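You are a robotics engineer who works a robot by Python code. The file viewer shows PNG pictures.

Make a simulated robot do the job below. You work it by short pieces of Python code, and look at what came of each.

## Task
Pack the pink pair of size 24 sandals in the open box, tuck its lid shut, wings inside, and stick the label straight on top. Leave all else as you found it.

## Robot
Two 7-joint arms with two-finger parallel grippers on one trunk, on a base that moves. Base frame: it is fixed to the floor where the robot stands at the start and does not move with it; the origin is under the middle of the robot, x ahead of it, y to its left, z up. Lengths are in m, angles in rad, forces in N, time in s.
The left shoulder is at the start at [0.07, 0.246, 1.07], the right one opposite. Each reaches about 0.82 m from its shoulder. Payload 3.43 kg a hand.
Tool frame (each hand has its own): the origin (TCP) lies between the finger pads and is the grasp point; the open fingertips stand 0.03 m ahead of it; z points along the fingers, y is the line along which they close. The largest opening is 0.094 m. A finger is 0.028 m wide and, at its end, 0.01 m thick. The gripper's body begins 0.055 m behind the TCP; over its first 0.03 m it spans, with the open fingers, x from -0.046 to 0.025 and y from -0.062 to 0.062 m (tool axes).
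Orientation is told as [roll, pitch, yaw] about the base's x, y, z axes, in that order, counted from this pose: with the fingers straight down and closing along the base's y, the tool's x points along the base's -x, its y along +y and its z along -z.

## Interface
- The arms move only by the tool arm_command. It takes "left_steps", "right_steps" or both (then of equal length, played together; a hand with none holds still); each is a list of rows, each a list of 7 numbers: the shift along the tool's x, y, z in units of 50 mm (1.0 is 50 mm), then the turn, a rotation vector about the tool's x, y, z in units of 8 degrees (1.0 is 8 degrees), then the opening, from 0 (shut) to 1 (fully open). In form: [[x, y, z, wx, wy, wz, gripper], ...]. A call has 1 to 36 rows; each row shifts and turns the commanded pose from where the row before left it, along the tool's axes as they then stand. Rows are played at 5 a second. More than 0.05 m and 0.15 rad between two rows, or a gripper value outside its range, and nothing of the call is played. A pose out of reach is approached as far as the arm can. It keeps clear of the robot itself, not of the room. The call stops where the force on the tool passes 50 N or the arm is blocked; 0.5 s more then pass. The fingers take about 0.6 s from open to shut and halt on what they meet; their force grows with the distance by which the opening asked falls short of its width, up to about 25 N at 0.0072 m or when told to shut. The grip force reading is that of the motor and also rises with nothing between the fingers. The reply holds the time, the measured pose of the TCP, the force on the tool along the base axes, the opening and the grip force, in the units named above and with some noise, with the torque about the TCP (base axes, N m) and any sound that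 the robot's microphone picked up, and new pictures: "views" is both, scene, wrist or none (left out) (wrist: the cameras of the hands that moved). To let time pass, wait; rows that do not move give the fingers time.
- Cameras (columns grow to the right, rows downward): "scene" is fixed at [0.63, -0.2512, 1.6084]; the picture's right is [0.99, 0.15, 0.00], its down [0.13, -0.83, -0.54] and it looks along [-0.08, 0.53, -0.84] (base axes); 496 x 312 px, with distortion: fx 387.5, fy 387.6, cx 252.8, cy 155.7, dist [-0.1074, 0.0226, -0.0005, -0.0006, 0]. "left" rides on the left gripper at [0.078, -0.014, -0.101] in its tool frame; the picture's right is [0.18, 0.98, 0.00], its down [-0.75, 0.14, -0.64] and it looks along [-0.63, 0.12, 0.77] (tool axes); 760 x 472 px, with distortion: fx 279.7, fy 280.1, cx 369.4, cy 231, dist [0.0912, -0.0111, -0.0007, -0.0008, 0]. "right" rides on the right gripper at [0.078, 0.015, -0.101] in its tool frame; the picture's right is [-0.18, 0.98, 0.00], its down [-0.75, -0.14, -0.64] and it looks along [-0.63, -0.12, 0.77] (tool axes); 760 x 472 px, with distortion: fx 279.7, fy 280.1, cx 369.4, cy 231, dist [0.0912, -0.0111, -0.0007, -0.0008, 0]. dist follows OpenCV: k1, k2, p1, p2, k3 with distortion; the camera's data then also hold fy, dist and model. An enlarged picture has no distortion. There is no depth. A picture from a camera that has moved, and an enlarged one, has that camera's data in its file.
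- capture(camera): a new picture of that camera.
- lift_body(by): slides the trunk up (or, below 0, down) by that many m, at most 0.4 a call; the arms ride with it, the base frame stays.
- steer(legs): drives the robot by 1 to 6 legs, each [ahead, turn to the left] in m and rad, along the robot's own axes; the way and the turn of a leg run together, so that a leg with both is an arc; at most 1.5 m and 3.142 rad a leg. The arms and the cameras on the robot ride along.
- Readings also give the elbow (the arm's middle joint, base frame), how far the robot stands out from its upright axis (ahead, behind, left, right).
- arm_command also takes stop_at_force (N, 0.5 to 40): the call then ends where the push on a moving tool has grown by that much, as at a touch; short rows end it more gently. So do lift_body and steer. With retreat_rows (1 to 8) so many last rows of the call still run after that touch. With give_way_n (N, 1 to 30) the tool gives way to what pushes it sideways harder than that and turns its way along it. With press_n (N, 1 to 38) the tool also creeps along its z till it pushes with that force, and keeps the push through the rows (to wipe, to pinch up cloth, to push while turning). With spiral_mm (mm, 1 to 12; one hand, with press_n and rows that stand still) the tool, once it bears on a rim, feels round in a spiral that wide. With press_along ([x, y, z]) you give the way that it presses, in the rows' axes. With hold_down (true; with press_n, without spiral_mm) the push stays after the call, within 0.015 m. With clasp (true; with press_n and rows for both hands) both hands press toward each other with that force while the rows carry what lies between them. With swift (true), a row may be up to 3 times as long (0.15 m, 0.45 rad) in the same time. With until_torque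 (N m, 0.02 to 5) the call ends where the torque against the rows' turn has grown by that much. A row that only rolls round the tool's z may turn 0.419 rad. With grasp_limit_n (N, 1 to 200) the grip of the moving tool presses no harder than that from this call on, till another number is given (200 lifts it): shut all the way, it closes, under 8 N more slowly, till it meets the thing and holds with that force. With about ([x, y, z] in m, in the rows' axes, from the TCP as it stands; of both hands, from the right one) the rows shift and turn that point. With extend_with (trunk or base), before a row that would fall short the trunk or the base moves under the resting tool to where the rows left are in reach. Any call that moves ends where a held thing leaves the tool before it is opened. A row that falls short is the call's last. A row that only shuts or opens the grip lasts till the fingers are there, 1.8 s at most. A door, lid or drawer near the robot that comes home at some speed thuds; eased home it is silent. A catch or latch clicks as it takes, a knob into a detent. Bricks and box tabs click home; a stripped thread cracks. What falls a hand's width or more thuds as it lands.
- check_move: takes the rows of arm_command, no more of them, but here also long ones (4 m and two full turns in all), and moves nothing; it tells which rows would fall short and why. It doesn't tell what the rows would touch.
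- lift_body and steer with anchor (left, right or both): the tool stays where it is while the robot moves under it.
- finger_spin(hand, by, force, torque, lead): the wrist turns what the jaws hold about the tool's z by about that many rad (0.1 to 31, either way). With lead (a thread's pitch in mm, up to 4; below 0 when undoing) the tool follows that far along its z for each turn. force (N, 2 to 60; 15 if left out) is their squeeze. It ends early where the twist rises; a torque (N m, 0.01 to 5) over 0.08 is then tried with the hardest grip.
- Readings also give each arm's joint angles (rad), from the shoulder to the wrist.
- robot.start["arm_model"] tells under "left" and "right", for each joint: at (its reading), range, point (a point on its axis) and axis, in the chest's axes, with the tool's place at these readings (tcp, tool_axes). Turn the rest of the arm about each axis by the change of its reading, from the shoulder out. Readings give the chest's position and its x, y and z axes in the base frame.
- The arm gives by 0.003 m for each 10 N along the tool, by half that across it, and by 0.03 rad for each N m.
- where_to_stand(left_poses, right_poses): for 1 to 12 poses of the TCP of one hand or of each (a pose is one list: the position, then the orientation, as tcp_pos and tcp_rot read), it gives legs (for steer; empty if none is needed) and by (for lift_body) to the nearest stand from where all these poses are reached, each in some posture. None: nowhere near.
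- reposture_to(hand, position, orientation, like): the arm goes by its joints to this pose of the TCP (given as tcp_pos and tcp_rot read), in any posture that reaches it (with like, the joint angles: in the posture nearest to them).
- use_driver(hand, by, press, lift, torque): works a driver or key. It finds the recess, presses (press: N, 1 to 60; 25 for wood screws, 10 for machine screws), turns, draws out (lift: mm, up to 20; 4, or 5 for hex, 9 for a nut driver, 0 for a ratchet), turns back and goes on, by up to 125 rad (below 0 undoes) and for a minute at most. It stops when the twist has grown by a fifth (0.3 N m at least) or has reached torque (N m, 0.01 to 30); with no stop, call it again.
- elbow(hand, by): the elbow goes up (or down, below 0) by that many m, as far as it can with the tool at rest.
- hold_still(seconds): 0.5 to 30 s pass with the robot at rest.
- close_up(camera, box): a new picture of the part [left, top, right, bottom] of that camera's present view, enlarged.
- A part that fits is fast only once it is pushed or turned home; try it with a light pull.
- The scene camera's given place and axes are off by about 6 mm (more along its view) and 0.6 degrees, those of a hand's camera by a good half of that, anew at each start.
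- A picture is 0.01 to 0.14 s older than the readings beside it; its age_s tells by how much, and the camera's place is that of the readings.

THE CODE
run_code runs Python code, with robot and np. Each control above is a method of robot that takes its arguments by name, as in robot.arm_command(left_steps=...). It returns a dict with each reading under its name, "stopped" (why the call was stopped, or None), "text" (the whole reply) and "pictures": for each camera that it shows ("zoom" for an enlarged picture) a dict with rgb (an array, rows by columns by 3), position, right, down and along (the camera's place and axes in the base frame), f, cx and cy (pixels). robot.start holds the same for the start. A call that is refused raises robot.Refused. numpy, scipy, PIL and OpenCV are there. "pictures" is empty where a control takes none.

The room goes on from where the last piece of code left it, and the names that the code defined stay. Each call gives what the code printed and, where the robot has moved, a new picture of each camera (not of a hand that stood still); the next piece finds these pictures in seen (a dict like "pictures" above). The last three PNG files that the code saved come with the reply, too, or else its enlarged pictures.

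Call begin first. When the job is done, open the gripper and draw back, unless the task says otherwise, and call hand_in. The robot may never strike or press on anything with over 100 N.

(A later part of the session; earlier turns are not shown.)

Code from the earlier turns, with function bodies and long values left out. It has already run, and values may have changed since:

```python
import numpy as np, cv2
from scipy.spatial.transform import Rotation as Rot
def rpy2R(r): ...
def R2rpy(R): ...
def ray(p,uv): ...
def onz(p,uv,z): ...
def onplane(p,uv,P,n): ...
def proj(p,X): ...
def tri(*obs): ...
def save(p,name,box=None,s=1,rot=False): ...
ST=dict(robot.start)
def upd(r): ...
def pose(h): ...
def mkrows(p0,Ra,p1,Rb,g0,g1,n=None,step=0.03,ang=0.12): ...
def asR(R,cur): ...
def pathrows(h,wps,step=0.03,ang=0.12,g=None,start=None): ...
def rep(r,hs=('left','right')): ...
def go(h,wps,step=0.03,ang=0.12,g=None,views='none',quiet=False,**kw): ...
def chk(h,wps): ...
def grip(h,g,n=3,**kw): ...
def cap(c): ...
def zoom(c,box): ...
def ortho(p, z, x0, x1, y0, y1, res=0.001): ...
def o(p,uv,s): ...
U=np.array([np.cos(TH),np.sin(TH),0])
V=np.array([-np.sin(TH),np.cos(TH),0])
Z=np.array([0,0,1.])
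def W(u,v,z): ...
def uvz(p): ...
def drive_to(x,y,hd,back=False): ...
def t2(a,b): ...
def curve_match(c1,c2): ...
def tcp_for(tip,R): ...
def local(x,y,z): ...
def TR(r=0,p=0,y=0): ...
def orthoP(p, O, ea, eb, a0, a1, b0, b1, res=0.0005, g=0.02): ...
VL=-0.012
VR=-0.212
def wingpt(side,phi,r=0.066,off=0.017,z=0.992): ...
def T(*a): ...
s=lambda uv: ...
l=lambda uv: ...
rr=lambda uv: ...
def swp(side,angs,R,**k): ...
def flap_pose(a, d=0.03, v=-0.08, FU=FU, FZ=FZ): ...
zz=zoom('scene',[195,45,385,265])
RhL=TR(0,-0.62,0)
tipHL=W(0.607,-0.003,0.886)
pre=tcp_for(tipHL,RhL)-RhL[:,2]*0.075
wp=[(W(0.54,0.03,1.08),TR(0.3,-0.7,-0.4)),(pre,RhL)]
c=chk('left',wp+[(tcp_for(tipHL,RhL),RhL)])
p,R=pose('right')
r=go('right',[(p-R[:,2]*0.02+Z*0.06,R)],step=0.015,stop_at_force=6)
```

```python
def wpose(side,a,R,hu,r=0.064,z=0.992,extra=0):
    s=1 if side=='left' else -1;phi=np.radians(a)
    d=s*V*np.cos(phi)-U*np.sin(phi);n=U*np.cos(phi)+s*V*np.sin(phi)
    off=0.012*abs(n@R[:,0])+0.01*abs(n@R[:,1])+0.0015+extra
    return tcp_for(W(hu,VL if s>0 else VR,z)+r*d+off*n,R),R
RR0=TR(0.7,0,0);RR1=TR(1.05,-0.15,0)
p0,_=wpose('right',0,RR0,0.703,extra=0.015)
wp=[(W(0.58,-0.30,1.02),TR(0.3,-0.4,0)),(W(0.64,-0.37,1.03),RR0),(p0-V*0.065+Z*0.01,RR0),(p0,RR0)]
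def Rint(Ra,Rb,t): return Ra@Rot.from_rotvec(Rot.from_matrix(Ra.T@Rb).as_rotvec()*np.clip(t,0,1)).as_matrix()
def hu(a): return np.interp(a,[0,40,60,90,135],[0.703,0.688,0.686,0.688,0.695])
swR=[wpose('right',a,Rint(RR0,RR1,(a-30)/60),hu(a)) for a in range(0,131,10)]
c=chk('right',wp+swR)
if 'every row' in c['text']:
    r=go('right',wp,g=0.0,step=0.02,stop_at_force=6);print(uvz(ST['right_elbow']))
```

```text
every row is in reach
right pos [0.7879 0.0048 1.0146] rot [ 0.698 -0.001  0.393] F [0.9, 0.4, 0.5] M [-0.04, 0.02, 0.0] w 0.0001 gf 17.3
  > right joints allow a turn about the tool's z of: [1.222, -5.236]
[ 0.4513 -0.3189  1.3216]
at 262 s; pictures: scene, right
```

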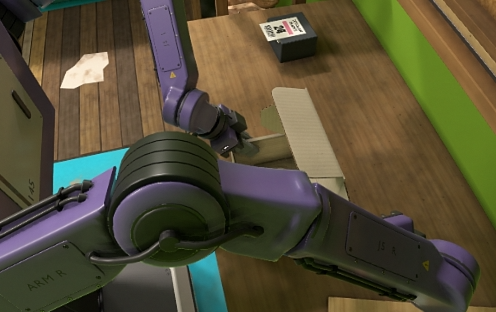

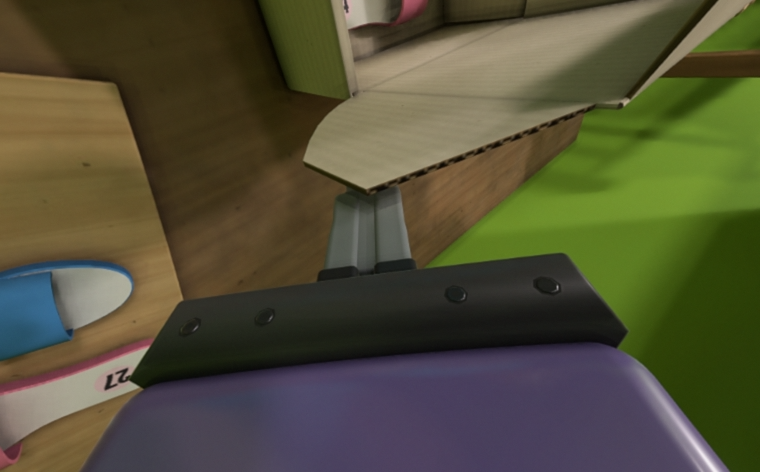

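```python
r=go('right',swR[:7],step=0.008,ang=0.07,stop_at_force=8)
r=upd(robot.hold_still(seconds=0.8));rep(r);print(uvz(ST['right_elbow']))
Pl=cap('left')
```

```text
right pos [ 0.6958 -0.015   1.0111] rot [ 0.867 -0.076  0.394] F [2.1, 0.1, 0.4] M [-0.02, -0.03, -0.07] w 0.0001 gf 17.8
  > right joints allow a turn about the tool's z of: [1.396, -5.061]
left pos [0.5457 0.2198 0.9091] rot [-0.001 -0.62   0.374] F [-2.3, 0.9, -0.2] M [-0.01, -0.13, -0.45] w 0.0137 gf 24.6
right pos [ 0.6956 -0.0148  1.011 ] rot [ 0.867 -0.074  0.397] F [1.9, -0.5, 0.0] M [-0.03, -0.07, -0.04] w 0.0001 gf 17.8
[ 0.4228 -0.3245  1.3822]
at 267 s; pictures: scene, right
```

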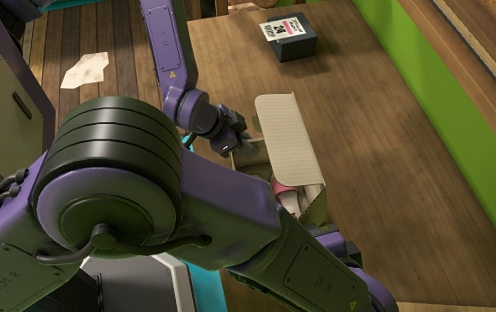

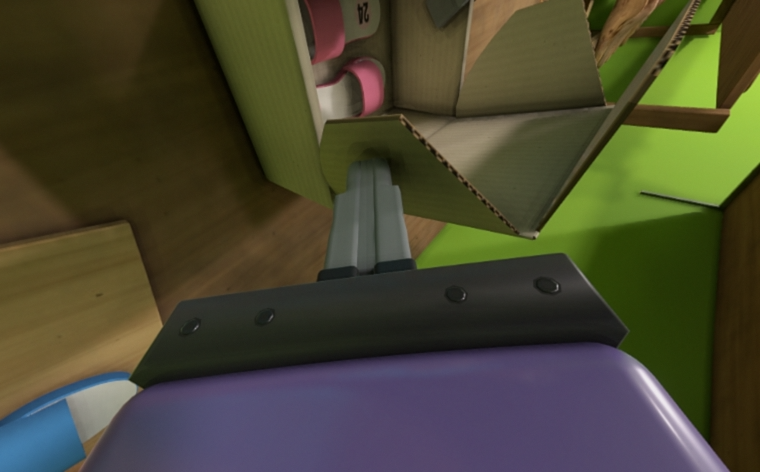

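```python
r=go('right',swR[7:],step=0.008,ang=0.07,stop_at_force=8)
r=upd(robot.hold_still(seconds=1.0));rep(r);print(uvz(ST['right_elbow']))
Pl=cap('left');Pr=cap('right');save(Pl,'a.png');save(Pr,'b.png',s=1.6)
```

```text
right pos [0.6642 0.0504 1.0077] rot [ 1.059 -0.146  0.384] F [0.6, -1.9, 1.1] M [0.04, 0.01, -0.05] w 0.0001 gf 17.4
  > right joints allow a turn about the tool's z of: [1.571, -5.061]
left pos [0.5458 0.2202 0.909 ] rot [ 0.002 -0.614  0.39 ] F [-0.7, 1.5, -0.6] M [0.06, -0.01, 0.05] w 0.0133 gf 25.3
right pos [0.6643 0.0507 1.0078] rot [ 1.059 -0.148  0.384] F [0.4, -2.5, 0.4] M [0.01, 0.01, -0.04] w 0.0001 gf 18.5
[ 0.4273 -0.3284  1.3726]
at 272 s; pictures: scene, right, a.png, b.png
```

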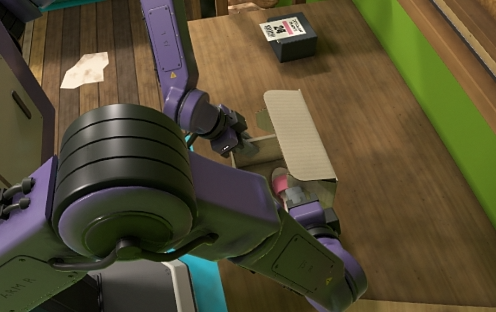

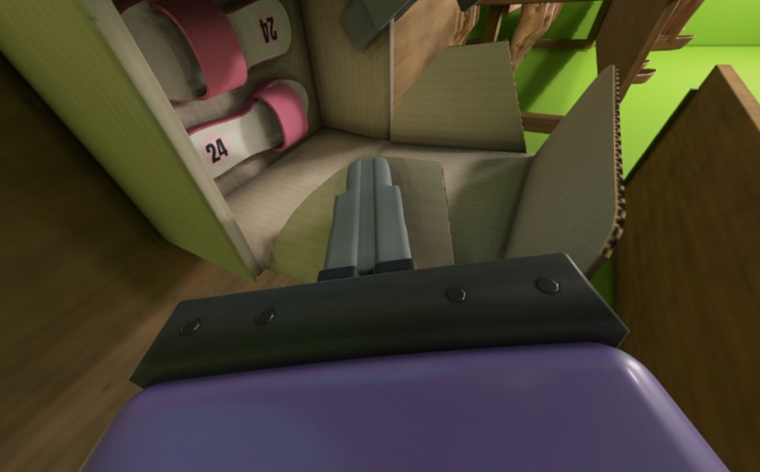

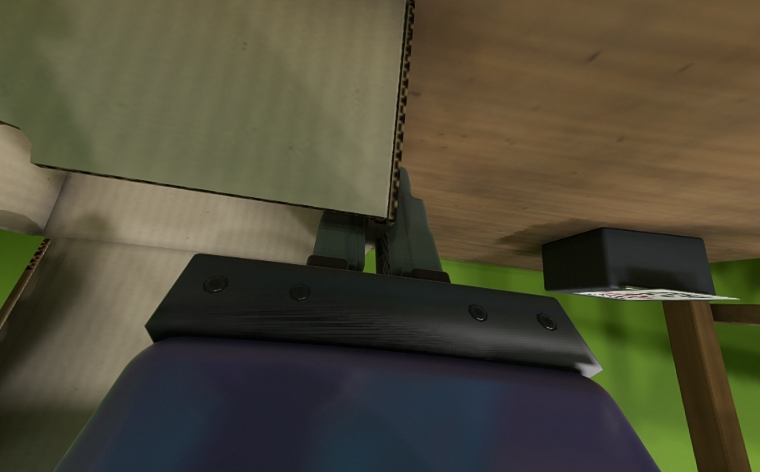

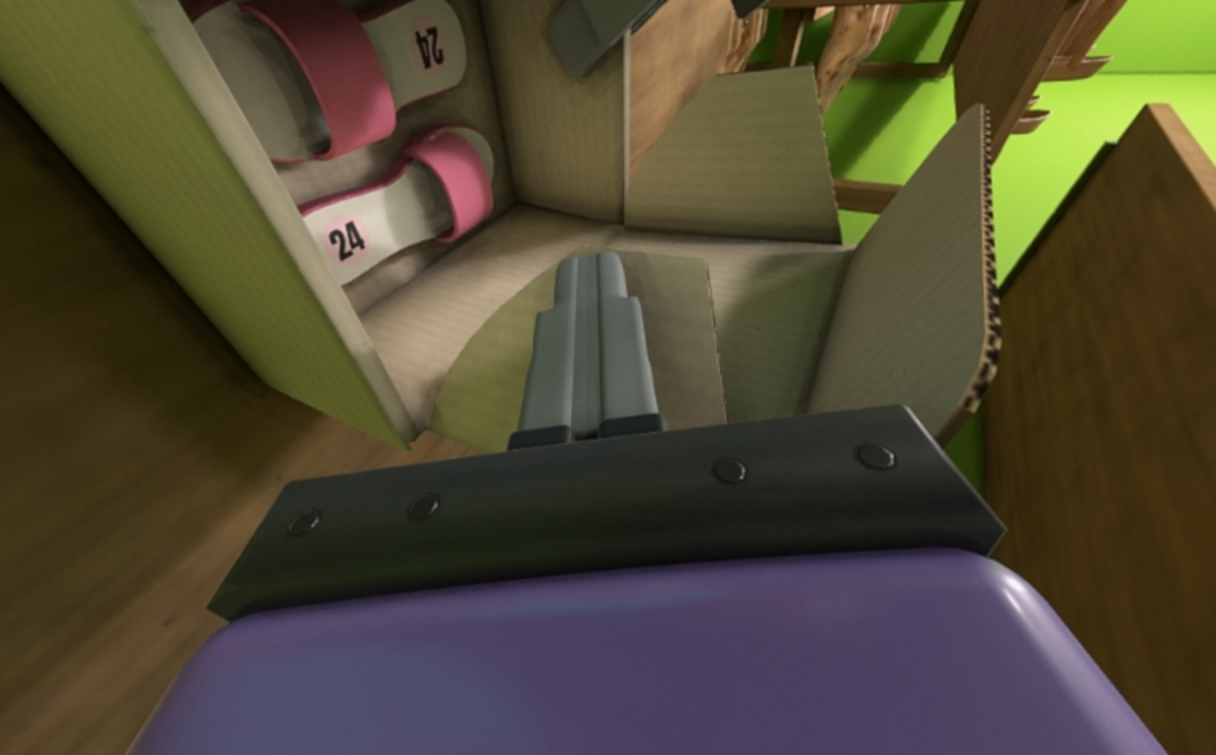

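```python
print('tip at max',uvz(onz(Pr,np.array((706,258))/1.6,1.024)))
r=go('right',[swR[i] for i in(12,11,10,9,8,7)],step=0.01,quiet=True)
r=go('right',[(W(0.60,-0.32,1.03),TR(0.7,-0.2,0))],step=0.02)
r=upd(robot.hold_still(seconds=1.0))
Pr=cap('right');save(Pr,'a.png',s=1.6)
r=go('right',[(W(0.58,-0.30,1.03),TR(0.2,-0.6,0.1))],step=0.02)
Pr2=cap('right');save(Pr2,'b.png',s=1.6)
```

```text
tip at max [ 0.6259 -0.1557  1.024 ]
right pos [ 0.6774 -0.067   1.0306] rot [ 0.697 -0.202  0.393] F [0.3, -0.2, -0.4] M [-0.02, 0.01, 0.01] w 0.0001 gf 17.6
  > right joints allow a turn about the tool's z of: [0.873, -5.061]
right pos [ 0.6484 -0.0579  1.0301] rot [ 0.201 -0.603  0.488] F [0.8, -0.5, 0.7] M [-0.03, -0.01, 0.01] w 0.0001 gf 17.7
  > right joints allow a turn about the tool's z of: [5.236, -0.349]
at 279 s; pictures: scene, right, a.png, b.png
```

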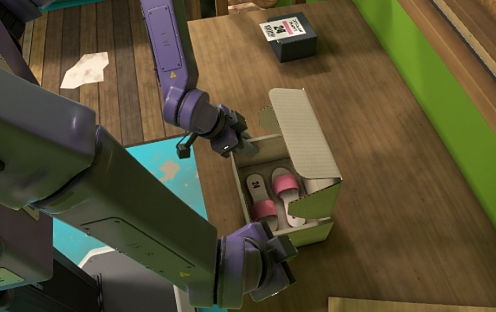

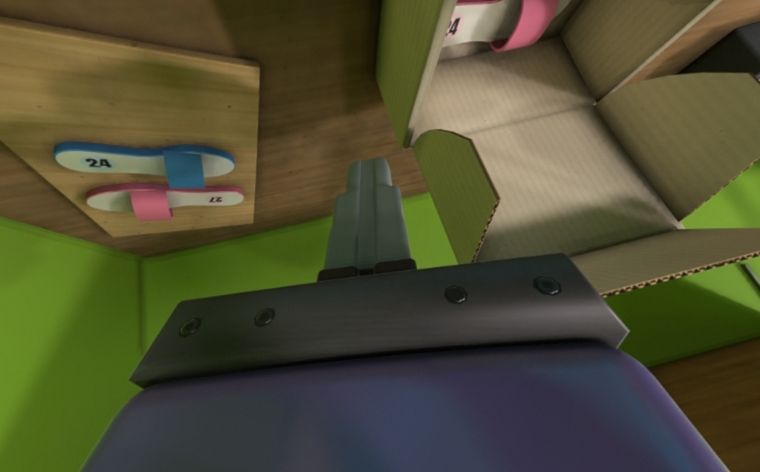

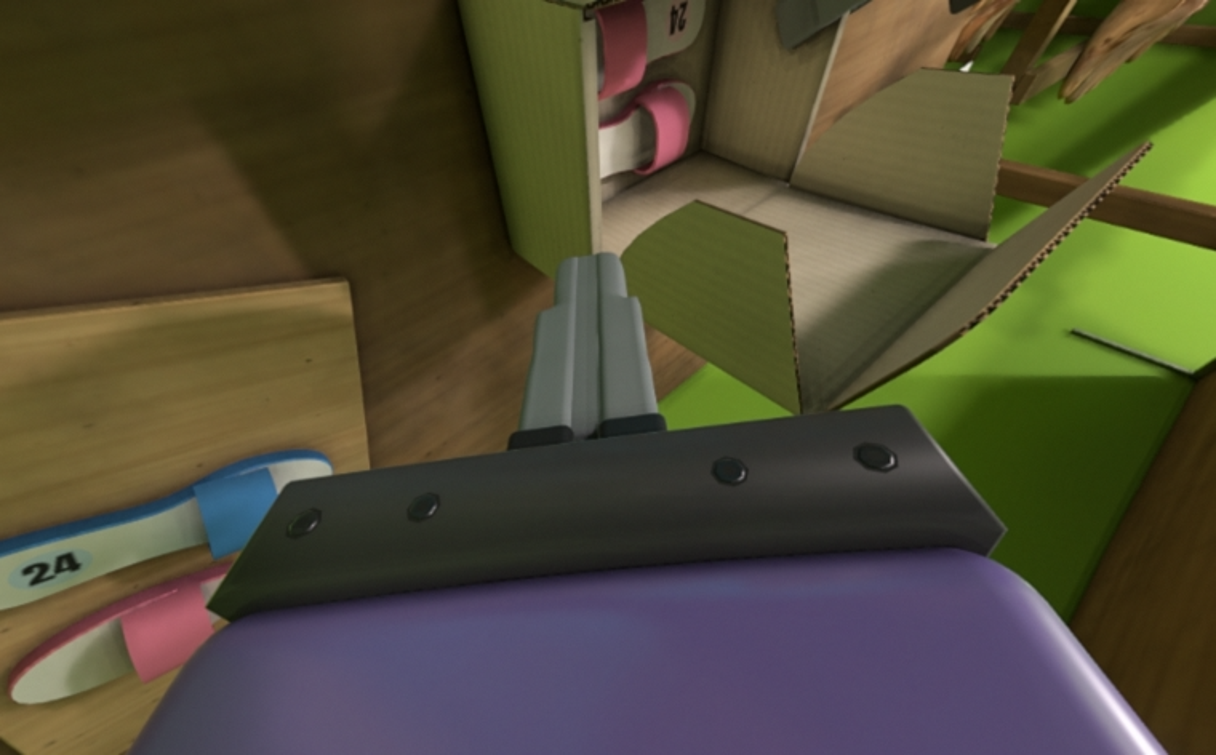

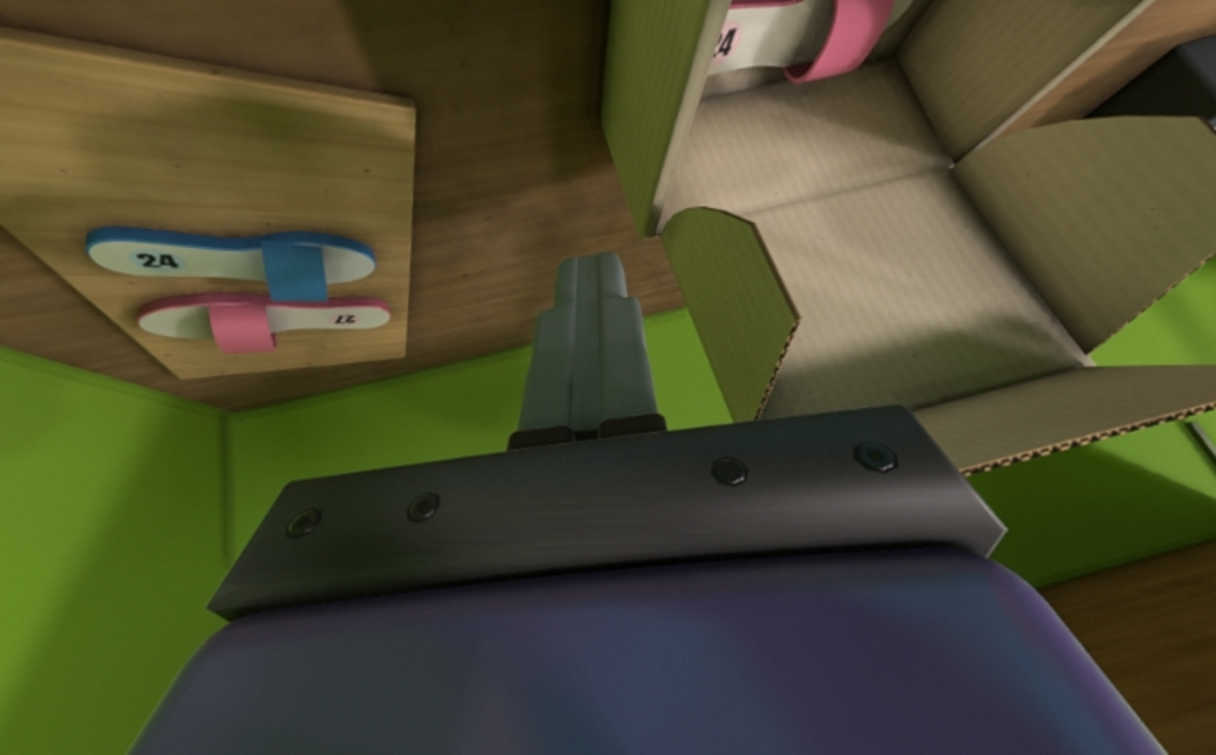

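```python
Ps=zoom('scene',[215,70,365,260]);save(Ps,'a.png',s=2.5)
a=lambda uv:o(Pr,uv,1.6);b=lambda uv:o(Pr2,uv,1.6)
print('R tip top',T(a((786,234)),b((798,318))))
print('R tip low',T(a((697,201)),b((754,222))))
print('L tip low',T(a((922,68)),b((1201,117))))
print('BL inner',T(a((790,183)),b((953,165))))
print('lid TL',T(a((990,243)),b((1090,360))))
```

```text
R tip top (array([ 0.6133, -0.212 ,  1.0252]), [0.0015, 0.0015])
R tip low (array([ 0.6167, -0.2105,  0.9791]), [0.0016, 0.0016])
L tip low (array([ 0.6163, -0.0084,  0.9797]), [0.0007, 0.0007])
BL inner (array([ 0.7026, -0.0116,  0.922 ]), [0.0015, 0.0015])
lid TL (array([ 0.6972, -0.0126,  1.0637]), [0.0004, 0.0004])
at 279 s; pictures: a.png
```

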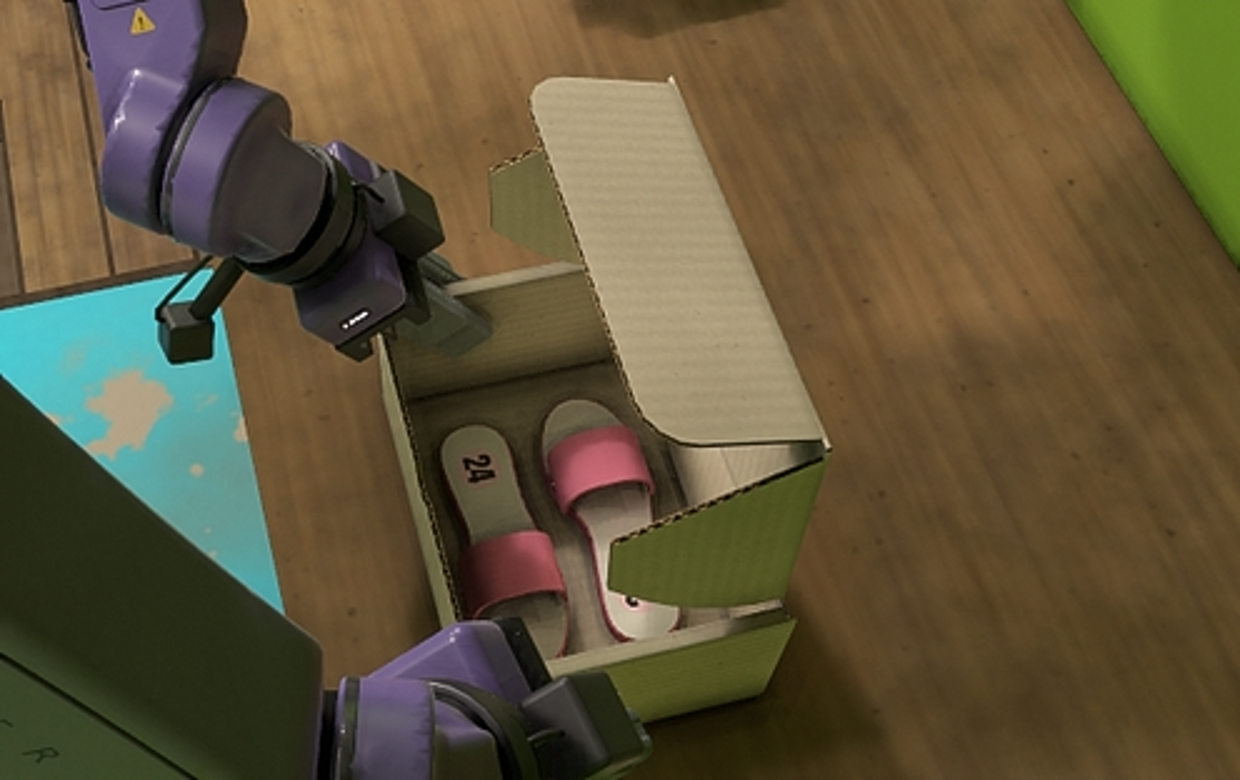

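```python
HU=0.7035;HZ=0.9225;LL=0.147
def corner(th): return np.array([HU-LL*np.cos(th),HZ+LL*np.sin(th)])
def side_pose(thd,fd,d=0.05,vtip=-0.167,dn=0.0,dz=0.0,du=0.0):
    th=np.radians(thd);al=th-np.radians(fd)
    R=Rot.from_rotvec(V*al).as_matrix()@TR(np.pi/2,0,0)
    c=corner(th);tip=W(c[0]+du,vtip,c[1]+dz)+R[:,0]*d+R[:,1]*dn
    return tcp_for(tip,R),R
wp=[(W(0.61,-0.31,1.06),TR(0.9,-0.1,0)),side_pose(87,70,vtip=-0.245)]
c=chk('right',wp+[side_pose(87,70)]+[side_pose(t,70) for t in(75,60,45,38)])
if 'every row' in c['text']:
    r=go('right',wp,g=0.22,step=0.02,ang=0.1,stop_at_force=6);print(uvz(ST['right_elbow']))
```

```text
every row is in reach
right pos [ 0.7039 -0.0088  1.0817] rot [1.567 0.297 0.392] F [0.6, -0.2, 0.6] M [0.03, -0.03, 0.01] w 0.021 gf 0.1
  > right joints allow a turn about the tool's z of: [1.745, -5.236]
[ 0.4249 -0.4535  1.3371]
at 284 s; pictures: scene, right
```

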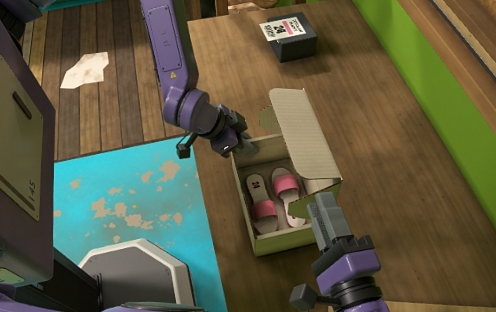

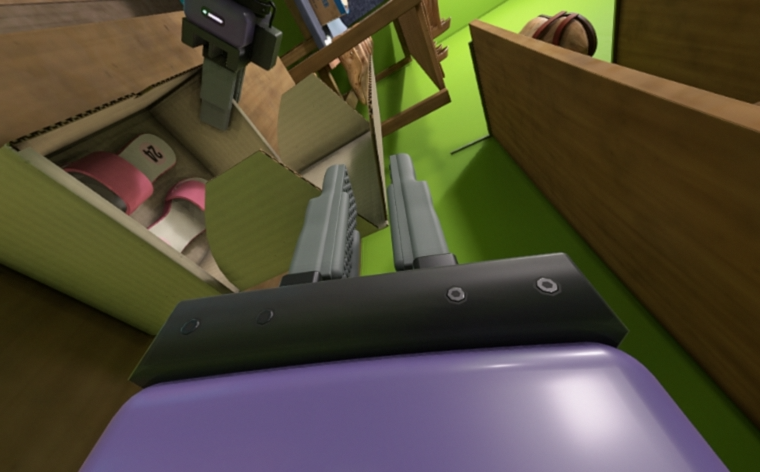

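```python
zr=zoom('right',[300,60,460,250]);save(zr,'a.png',s=1.5)
p=seen['right']
for uv in[(386,222),(382,185),(378,150)]: print(uvz(onplane(p,uv,V*-0.207,V)))
print(corner(np.radians(87)),uvz(side_pose(87,70)[0]))
```

```text
[ 0.7018 -0.207   1.0682]
[ 0.6713 -0.207   1.0797]
[ 0.6476 -0.207   1.0885]
[0.6958 1.0693] [ 0.648  -0.197   1.0839]
at 284 s; pictures: a.png
```

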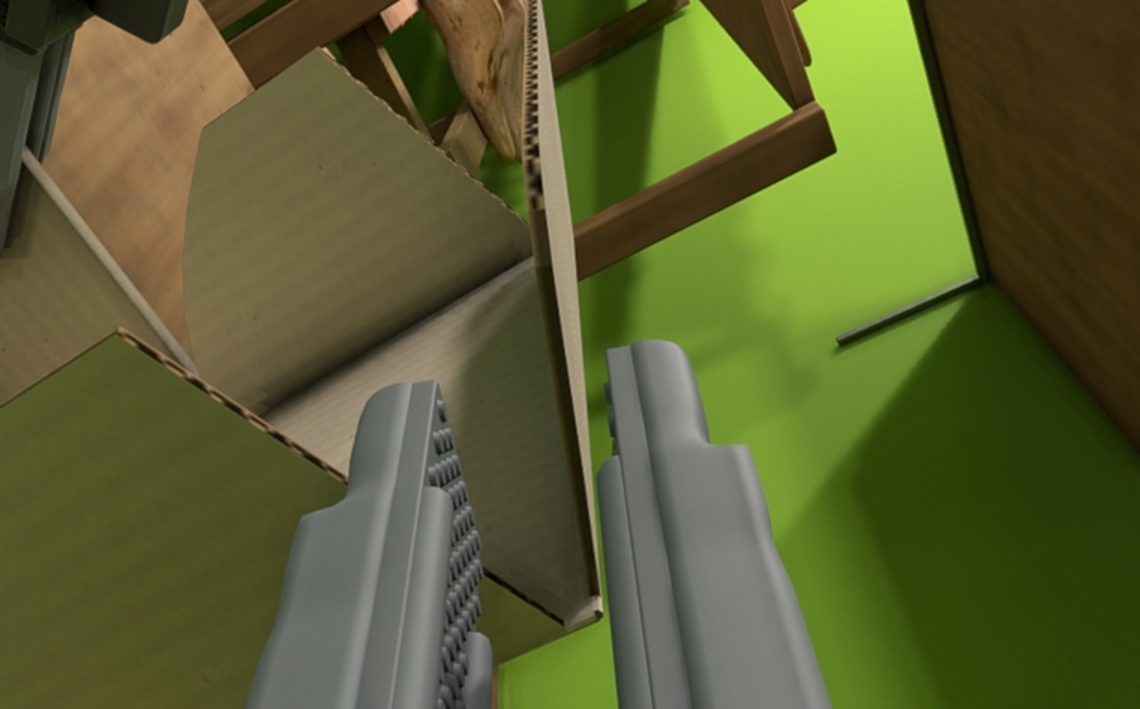

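```python
r=go('right',[side_pose(88.5,68.5,vtip=-0.245)],quiet=True)
r=go('right',[side_pose(88.5,68.5)],step=0.01,stop_at_force=4)
r=grip('right',0.0,n=1,grasp_limit_n=10)
r=grip('right',0.0,n=3)
r=go('right',[side_pose(t,68.5) for t in(86,84,82,80)],step=0.006,ang=0.04,stop_at_force=8,quiet=True)
r=upd(robot.hold_still(seconds=1.0));rep(r)
```

```text
right pos [0.6781 0.0655 1.0867] rot [1.571 0.354 0.392] F [0.8, 0.2, 0.2] M [-0.03, -0.02, 0.0] w 0.021 gf 0.0
  > right joints allow a turn about the tool's z of: [1.571, -5.411]
right pos [0.6783 0.0657 1.0868] rot [1.571 0.354 0.392] F [0.6, 0.2, -0.1] M [0.01, -0.06, 0.02] w 0.0066 gf 21.2
  > right joints allow a turn about the tool's z of: [1.571, -5.411]
right pos [0.6784 0.0658 1.0868] rot [1.571 0.354 0.392] F [1.1, -0.7, 0.8] M [0.04, -0.02, 0.03] w 0.0066 gf 20.6
  > right joints allow a turn about the tool's z of: [1.571, -5.411]
left pos [0.5459 0.2198 0.9092] rot [-0.001 -0.621  0.381] F [-2.5, -0.1, 0.3] M [0.03, -0.18, -0.19] w 0.0133 gf 24.8
right pos [0.6576 0.0557 1.0786] rot [1.569 0.202 0.386] F [0.6, 0.5, -0.2] M [0.04, 0.05, -0.06] w 0.0066 gf 21.3
at 294 s; pictures: scene, right
```

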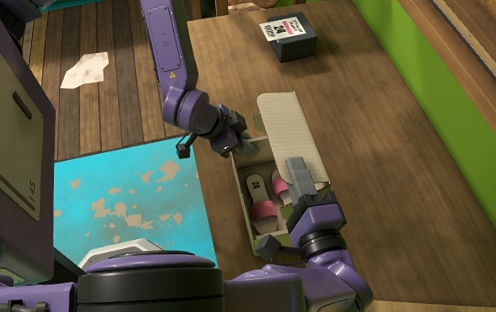

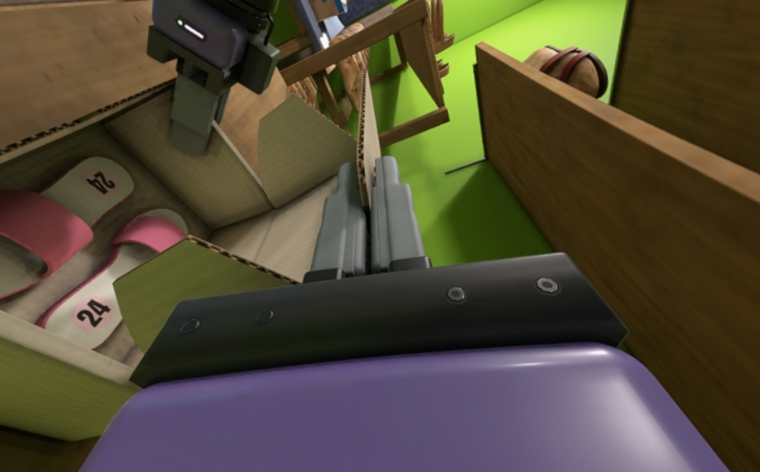

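```python
r=go('right',[side_pose(t,68.5) for t in(78,76)],step=0.006,ang=0.04,stop_at_force=8,quiet=True)
r=upd(robot.hold_still(seconds=0.6));rep(r)
r=grip('left',0.34,n=3)
p,R=pose('left')
r=go('left',[(p-R[:,2]*0.075,R),(p-R[:,2]*0.08+V*0.06+Z*0.01,R)],step=0.012,stop_at_force=6)
r=go('left',[(W(0.55,0.07,1.03),TR(-0.35,-0.5,0))],step=0.02)
r=upd(robot.hold_still(seconds=0.6));rep(r)
```

```text
left pos [0.5456 0.2199 0.909 ] rot [ 0.004 -0.615  0.383] F [-1.6, -0.5, -0.7] M [0.07, -0.03, -0.03] w 0.0133 gf 25.5
right pos [0.6464 0.0516 1.0722] rot [1.573 0.132 0.388] F [2.1, -0.2, 0.9] M [-0.02, -0.05, -0.17] w 0.0066 gf 21.2
left pos [0.5458 0.22   0.9089] rot [ 0.002 -0.615  0.383] F [-0.3, 0.6, 0.3] M [0.02, 0.05, 0.01] w 0.0324 gf 0.1
  > left joints allow a turn about the tool's z of: [2.793, -0.873]
left pos [0.4803 0.2581 0.9837] rot [ 0.002 -0.615  0.383] F [0.2, -0.5, 0.3] M [0.0, -0.02, 0.0] w 0.0324 gf 0.0
  > left joints allow a turn about the tool's z of: [4.363, -0.873]
left pos [0.4813 0.2731 1.0298] rot [-0.351 -0.496  0.396] F [-0.6, 0.6, -0.6] M [-0.01, 0.01, 0.0] w 0.0324 gf 0.0
  > left joints allow a turn about the tool's z of: [5.585, -1.571]
left pos [0.4812 0.2732 1.0298] rot [-0.351 -0.496  0.396] F [0.1, 0.2, -0.9] M [-0.02, 0.02, -0.03] w 0.0324 gf 0.1
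right pos [0.6466 0.0533 1.0711] rot [1.57  0.126 0.39 ] F [0.4, 0.9, 2.3] M [0.0, -0.1, -0.05] w 0.0066 gf 21.2
at 304 s; pictures: scene, right, left
```

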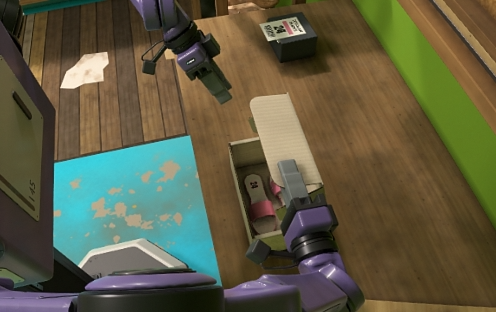

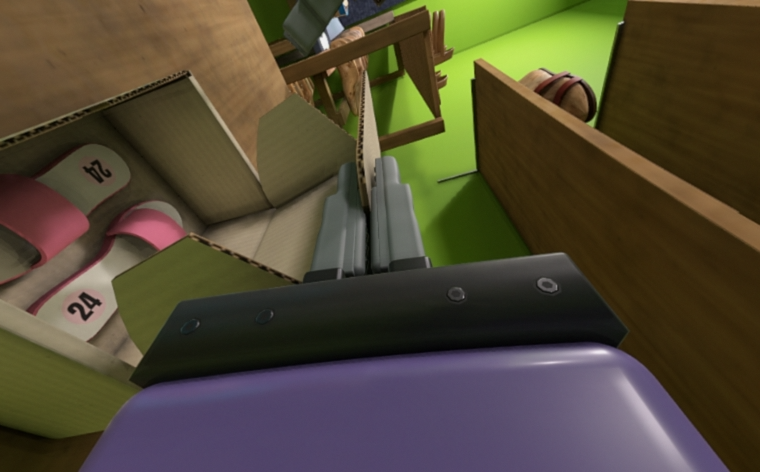

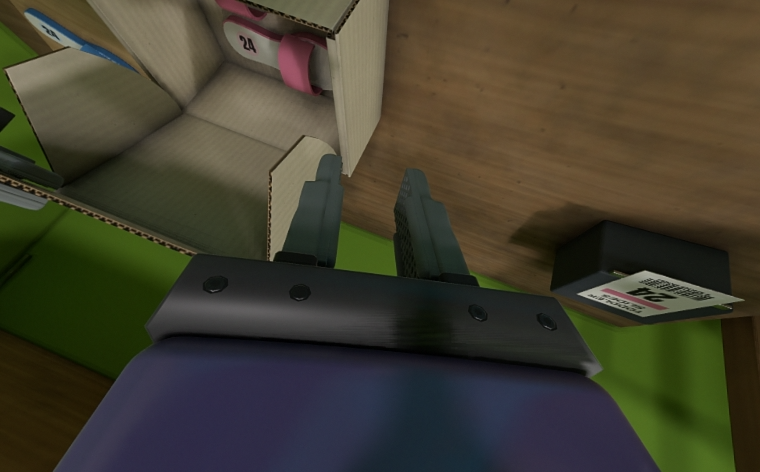

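```python
r=go('left',[(W(0.535,0.085,1.03),TR(-0.3,-0.4,0))],g=1.0,step=0.02,quiet=True)
r=go('right',[side_pose(t,68.5) for t in range(74,59,-2)],step=0.006,ang=0.04,stop_at_force=8,quiet=True)
r=upd(robot.hold_still(seconds=0.8));rep(r)
zl=zoom('left',[60,0,460,260])
```

```text
left pos [0.4642 0.2831 1.032 ] rot [-0.303 -0.407  0.383] F [0.0, -0.7, -0.6] M [0.03, 0.0, 0.0] w 0.0938 gf 0.1
right pos [0.6102 0.0372 1.0441] rot [ 1.572 -0.149  0.39 ] F [0.5, 0.9, 3.7] M [0.0, -0.21, 0.02] w 0.0066 gf 21.3
at 309 s; pictures: scene, right, left, 256_zoom.png
```

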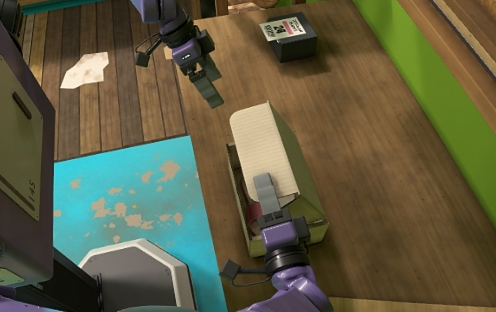

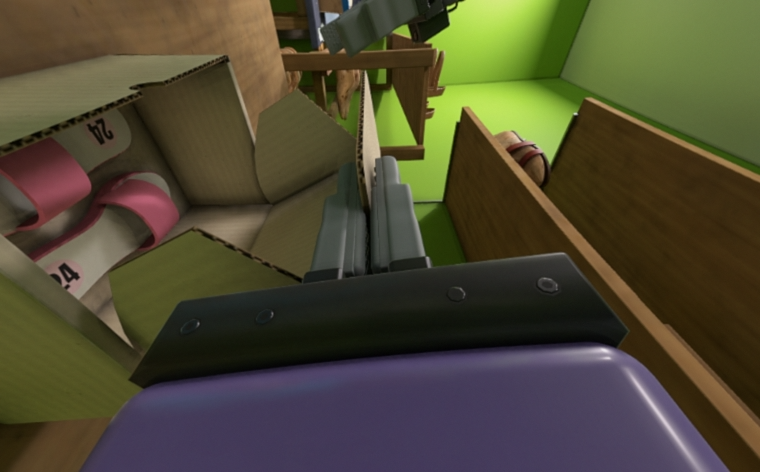

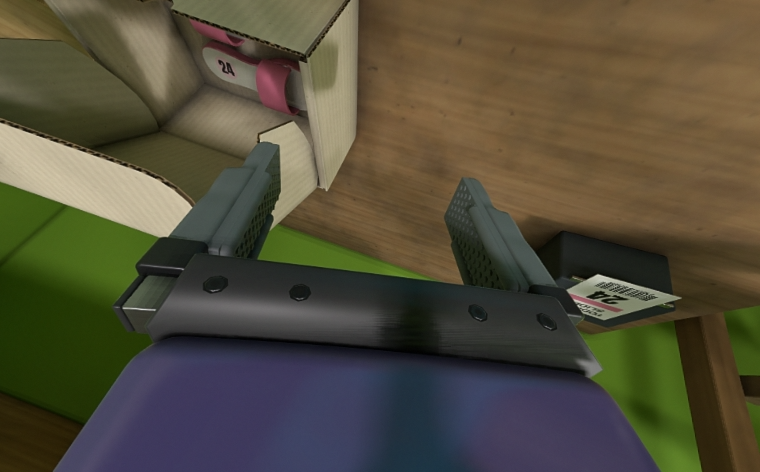

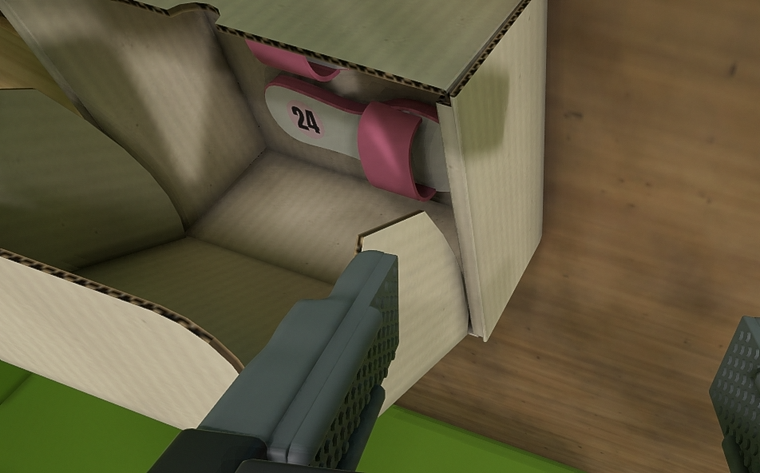

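```python
p=seen['left']
print('FL',uvz(onz(p,(308,56),0.921)),'BL',uvz(onz(p,(326,190),0.921)),'BRi',uvz(onz(p,(160,131),0.921)))
r=go('right',[side_pose(t,68.5) for t in range(58,41,-2)],step=0.006,ang=0.04,stop_at_force=8,quiet=True)
r=upd(robot.hold_still(seconds=0.8));rep(r)
Ps=zoom('scene',[205,90,355,270]);save(Ps,'a.png',s=2.2)
```

```text
FL [0.5433 0.0001 0.921 ] BL [ 0.6957 -0.0025  0.921 ] BRi [ 0.6909 -0.2159  0.921 ]
left pos [0.4639 0.283  1.0321] rot [-0.304 -0.409  0.384] F [-0.5, -0.2, 0.0] M [-0.02, 0.05, -0.01] w 0.0938 gf 0.0
right pos [0.5817 0.0263 0.9973] rot [ 1.566 -0.469  0.392] F [-1.4, -0.5, 3.4] M [0.02, -0.23, 0.09] w 0.0066 gf 21.7
at 313 s; pictures: scene, right, a.png
```

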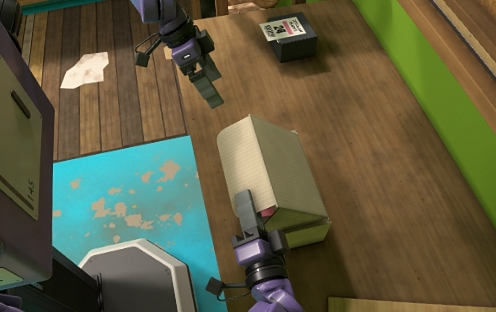

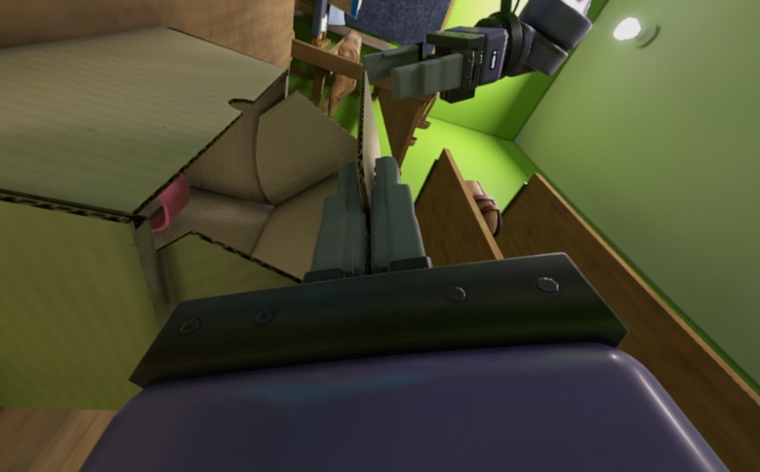

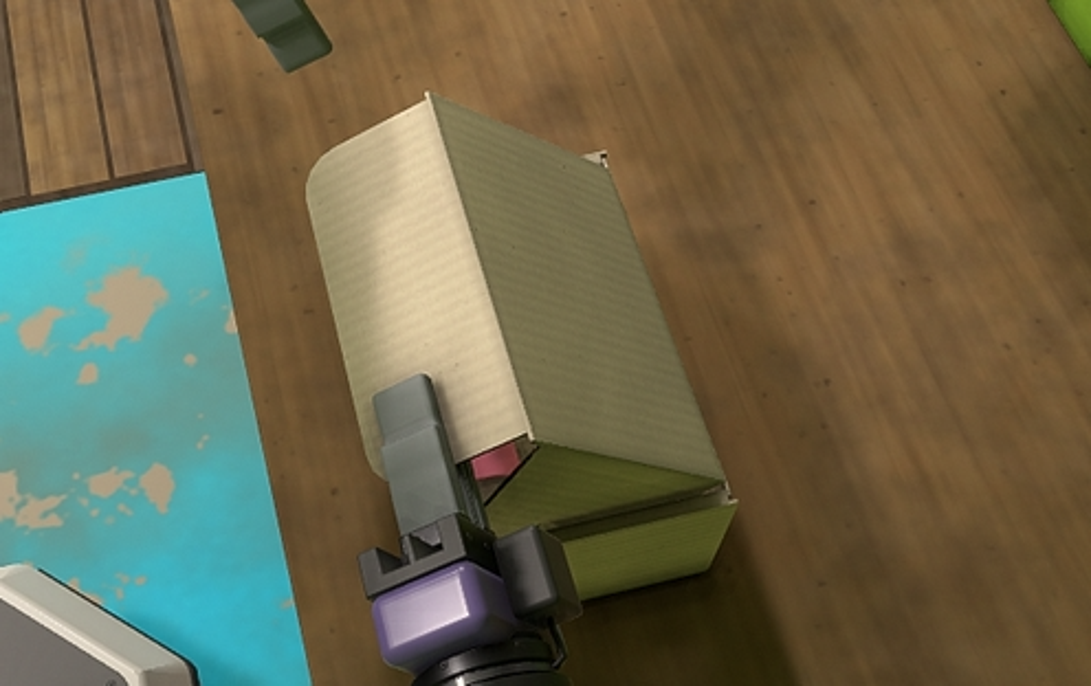

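```python
print('BL',uvz(onz(Ps,np.array((604,151))/2.2,0.921)),'BR',uvz(onz(Ps,np.array((737,501))/2.2,0.921)))
for uv,v in[((429,93),-0.012),((531,440),-0.212)]: print(uvz(onplane(Ps,np.array(uv)/2.2,V*v,V)))
print(corner(np.radians(42)))
def straddle(thd,fd,d1=0.052,d2=0.052,v=-0.105,t=0.0033,back=0.0):
    th=np.radians(thd);al=th-np.radians(fd);c=corner(th)
    e1=np.array([np.cos(th),-np.sin(th)]);n1=np.array([np.sin(th),np.cos(th)])
    e2=np.array([-np.cos(al),np.sin(al)]);n2=np.array([np.sin(al),np.cos(al)])
    Pr_=c+d2*e1+t*n1;Pf=c+d1*e2+t*n2
    y=Pr_-Pf;w=np.linalg.norm(y);y/=w
    y3=U*y[0]+Z*y[1];x3=V;z3=np.cross(x3,y3)
    R=np.stack([x3,y3,z3],1);m=(Pr_+Pf)/2
    return W(m[0],v,m[1])-z3*(0.03+back),R,w
p,R,w=straddle(42,68.5);print(uvz(p),uvz(R[:,2]),w)
wp=[(W(0.55,0.04,1.12),TR(-0.1,-0.1,-0.7)),(W(0.59,-0.09,1.11),R),straddle(42,68.5,back=0.035)[:2]]
c=chk('left',wp+[straddle(42,68.5)[:2],straddle(37,111)[:2],straddle(24,111)[:2]])
if 'every row' in c['text']:
    r=go('left',wp,g=1.0,step=0.02,ang=0.1,stop_at_force=6);print(uvz(ST['left_elbow']))
```

```text
BL [ 0.7003 -0.0019  0.921 ] BR [ 0.7009 -0.2274  0.921 ]
[ 0.5931 -0.012   1.0191]
[ 0.5921 -0.212   1.0161]
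[0.5943 1.0209]
[ 0.5947 -0.105   1.0243] [-0.1349 -0.     -0.9909] 0.08967984643201513
every row is in reach
left pos [0.5941 0.1307 1.0584] rot [-0.14   0.002 -1.174] F [0.4, -0.3, 0.1] M [-0.01, 0.0, -0.01] w 0.0938 gf 0.0
  > left joints allow a turn about the tool's z of: [3.84, -3.142]
[0.4449 0.1693 1.3234]
at 325 s; pictures: scene, left
```

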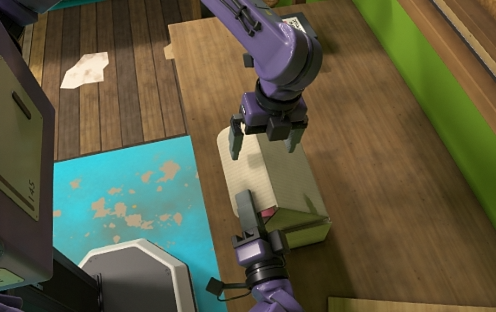

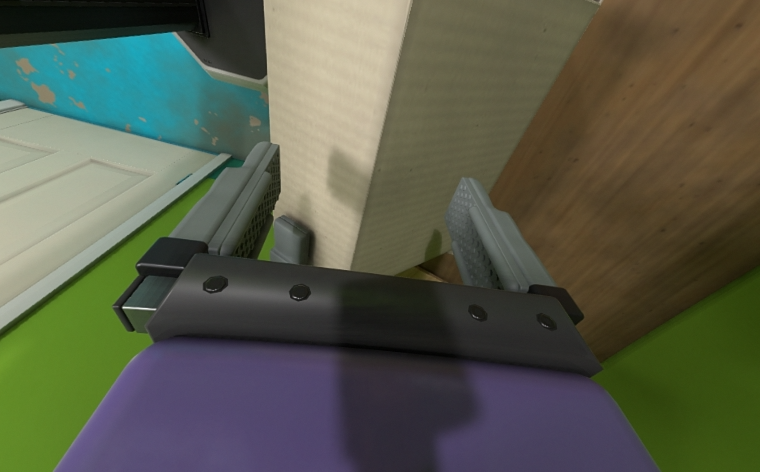

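```python
p=seen['left'];print([uvz(onz(p,uv,1.02)) for uv in[(410,5),(385,120),(352,265)]])
HU=0.702
p,R,w=straddle(42,68.5,back=0.008)
r=go('left',[(p,R)],g=w/0.094,step=0.01,stop_at_force=3)
p,R,w=straddle(42,68.5,back=-0.004)
r=go('left',[(p,R)],step=0.002,stop_at_force=2.5)
r=upd(robot.hold_still(seconds=0.8));rep(r);print(uvz(ST['left_tcp_pos']),uvz(straddle(42,68.5)[0]))
Pr=cap('right');save(Pr,'a.png')
```

```text
[array([ 0.5938, -0.03  ,  1.02  ]), array([ 0.594 , -0.0717,  1.02  ]), array([ 0.5938, -0.1757,  1.02  ])]
left pos [0.589  0.1287 1.0329] rot [-0.14   0.001 -1.185] F [0.3, 0.1, 0.0] M [0.01, 0.01, 0.04] w 0.09 gf 0.0
  > left joints allow a turn about the tool's z of: [3.665, -3.142]
left pos [0.5891 0.1262 1.0222] rot [-0.13   0.    -1.184] F [-0.1, 0.3, 0.1] M [-0.02, -0.03, 0.01] w 0.0901 gf 0.6
STOPPED: stopped in row 7 (left hand): the force on the tool changed by as much as was asked; the commanded pose now lies on the row's line, as far along as the tool got
  > left joints allow a turn about the tool's z of: [3.665, -3.142]
  > stopped in row 7 (left hand): the force on the tool changed by as much as was asked; the commanded pose now lies on the row's line, as far along as the tool got
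left pos [0.5891 0.1262 1.0222] rot [-0.132  0.    -1.184] F [1.1, 0.5, 0.8] M [0.02, -0.08, 0.01] w 0.0901 gf 0.2
right pos [0.5831 0.0262 0.9983] rot [ 1.571 -0.466  0.393] F [-0.6, -0.2, 1.1] M [0.02, -0.04, 0.01] w 0.0063 gf 21.0
[ 0.5929 -0.1068  1.0222] [ 0.5932 -0.105   1.0243]
at 329 s; pictures: scene, left, a.png
```

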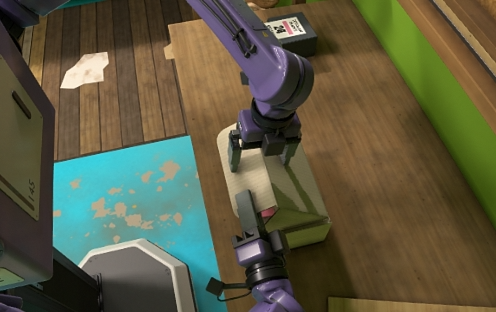

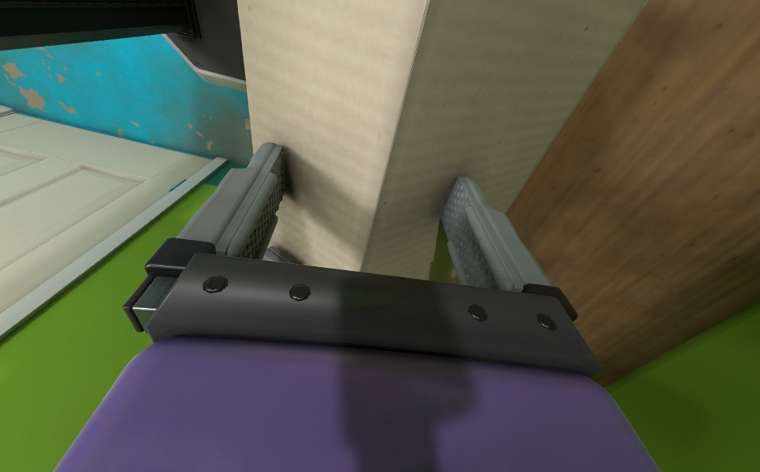

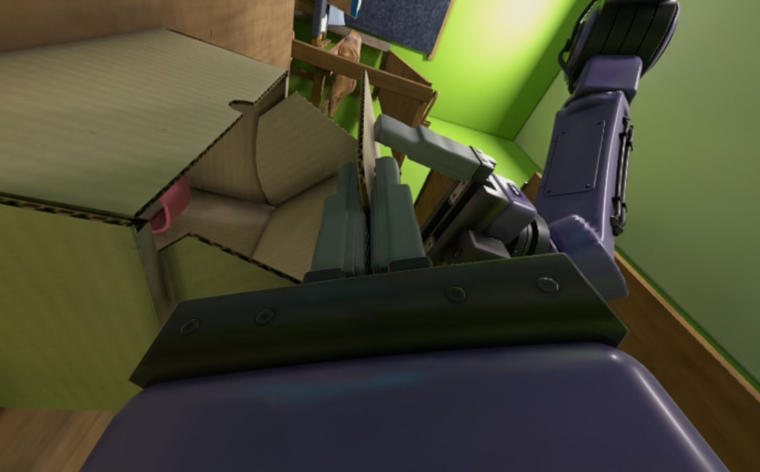

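```python
r=grip('right',0.2,n=3)
p,R=pose('right')
r=go('right',[(p-V*0.075,R)],step=0.012,stop_at_force=5)
Ro=TR(np.pi/2-0.15,0,0)
r=go('right',[(W(0.60,-0.31,0.965),Ro)],g=1.0,step=0.02,stop_at_force=5)
r=upd(robot.hold_still(seconds=0.8));rep(r)
```

```text
right pos [0.5835 0.0262 0.998 ] rot [ 1.571 -0.466  0.393] F [1.0, 0.8, 0.6] M [-0.02, 0.0, 0.02] w 0.0185 gf 0.1
  > right joints allow a turn about the tool's z of: [2.793, -4.363]
right pos [ 0.6108 -0.044   0.9978] rot [ 1.568 -0.467  0.391] F [0.7, 1.4, -0.9] M [-0.02, 0.02, 0.0] w 0.0185 gf 0.0
  > right joints allow a turn about the tool's z of: [2.967, -4.189]
right pos [ 0.6725 -0.0557  0.965 ] rot [ 1.427 -0.001  0.392] F [1.1, -0.7, -0.7] M [-0.03, 0.0, 0.03] w 0.094 gf 0.2
  > right joints allow a turn about the tool's z of: [2.269, -4.712]
left pos [0.5892 0.1262 1.0225] rot [-0.13   0.    -1.184] F [-0.4, -0.5, 0.9] M [0.04, -0.03, -0.01] w 0.0901 gf 0.1
right pos [ 0.6727 -0.0557  0.9648] rot [1.426 0.    0.388] F [-0.4, -0.4, 0.1] M [0.01, 0.01, -0.01] w 0.094 gf 0.0
at 338 s; pictures: scene, right
```

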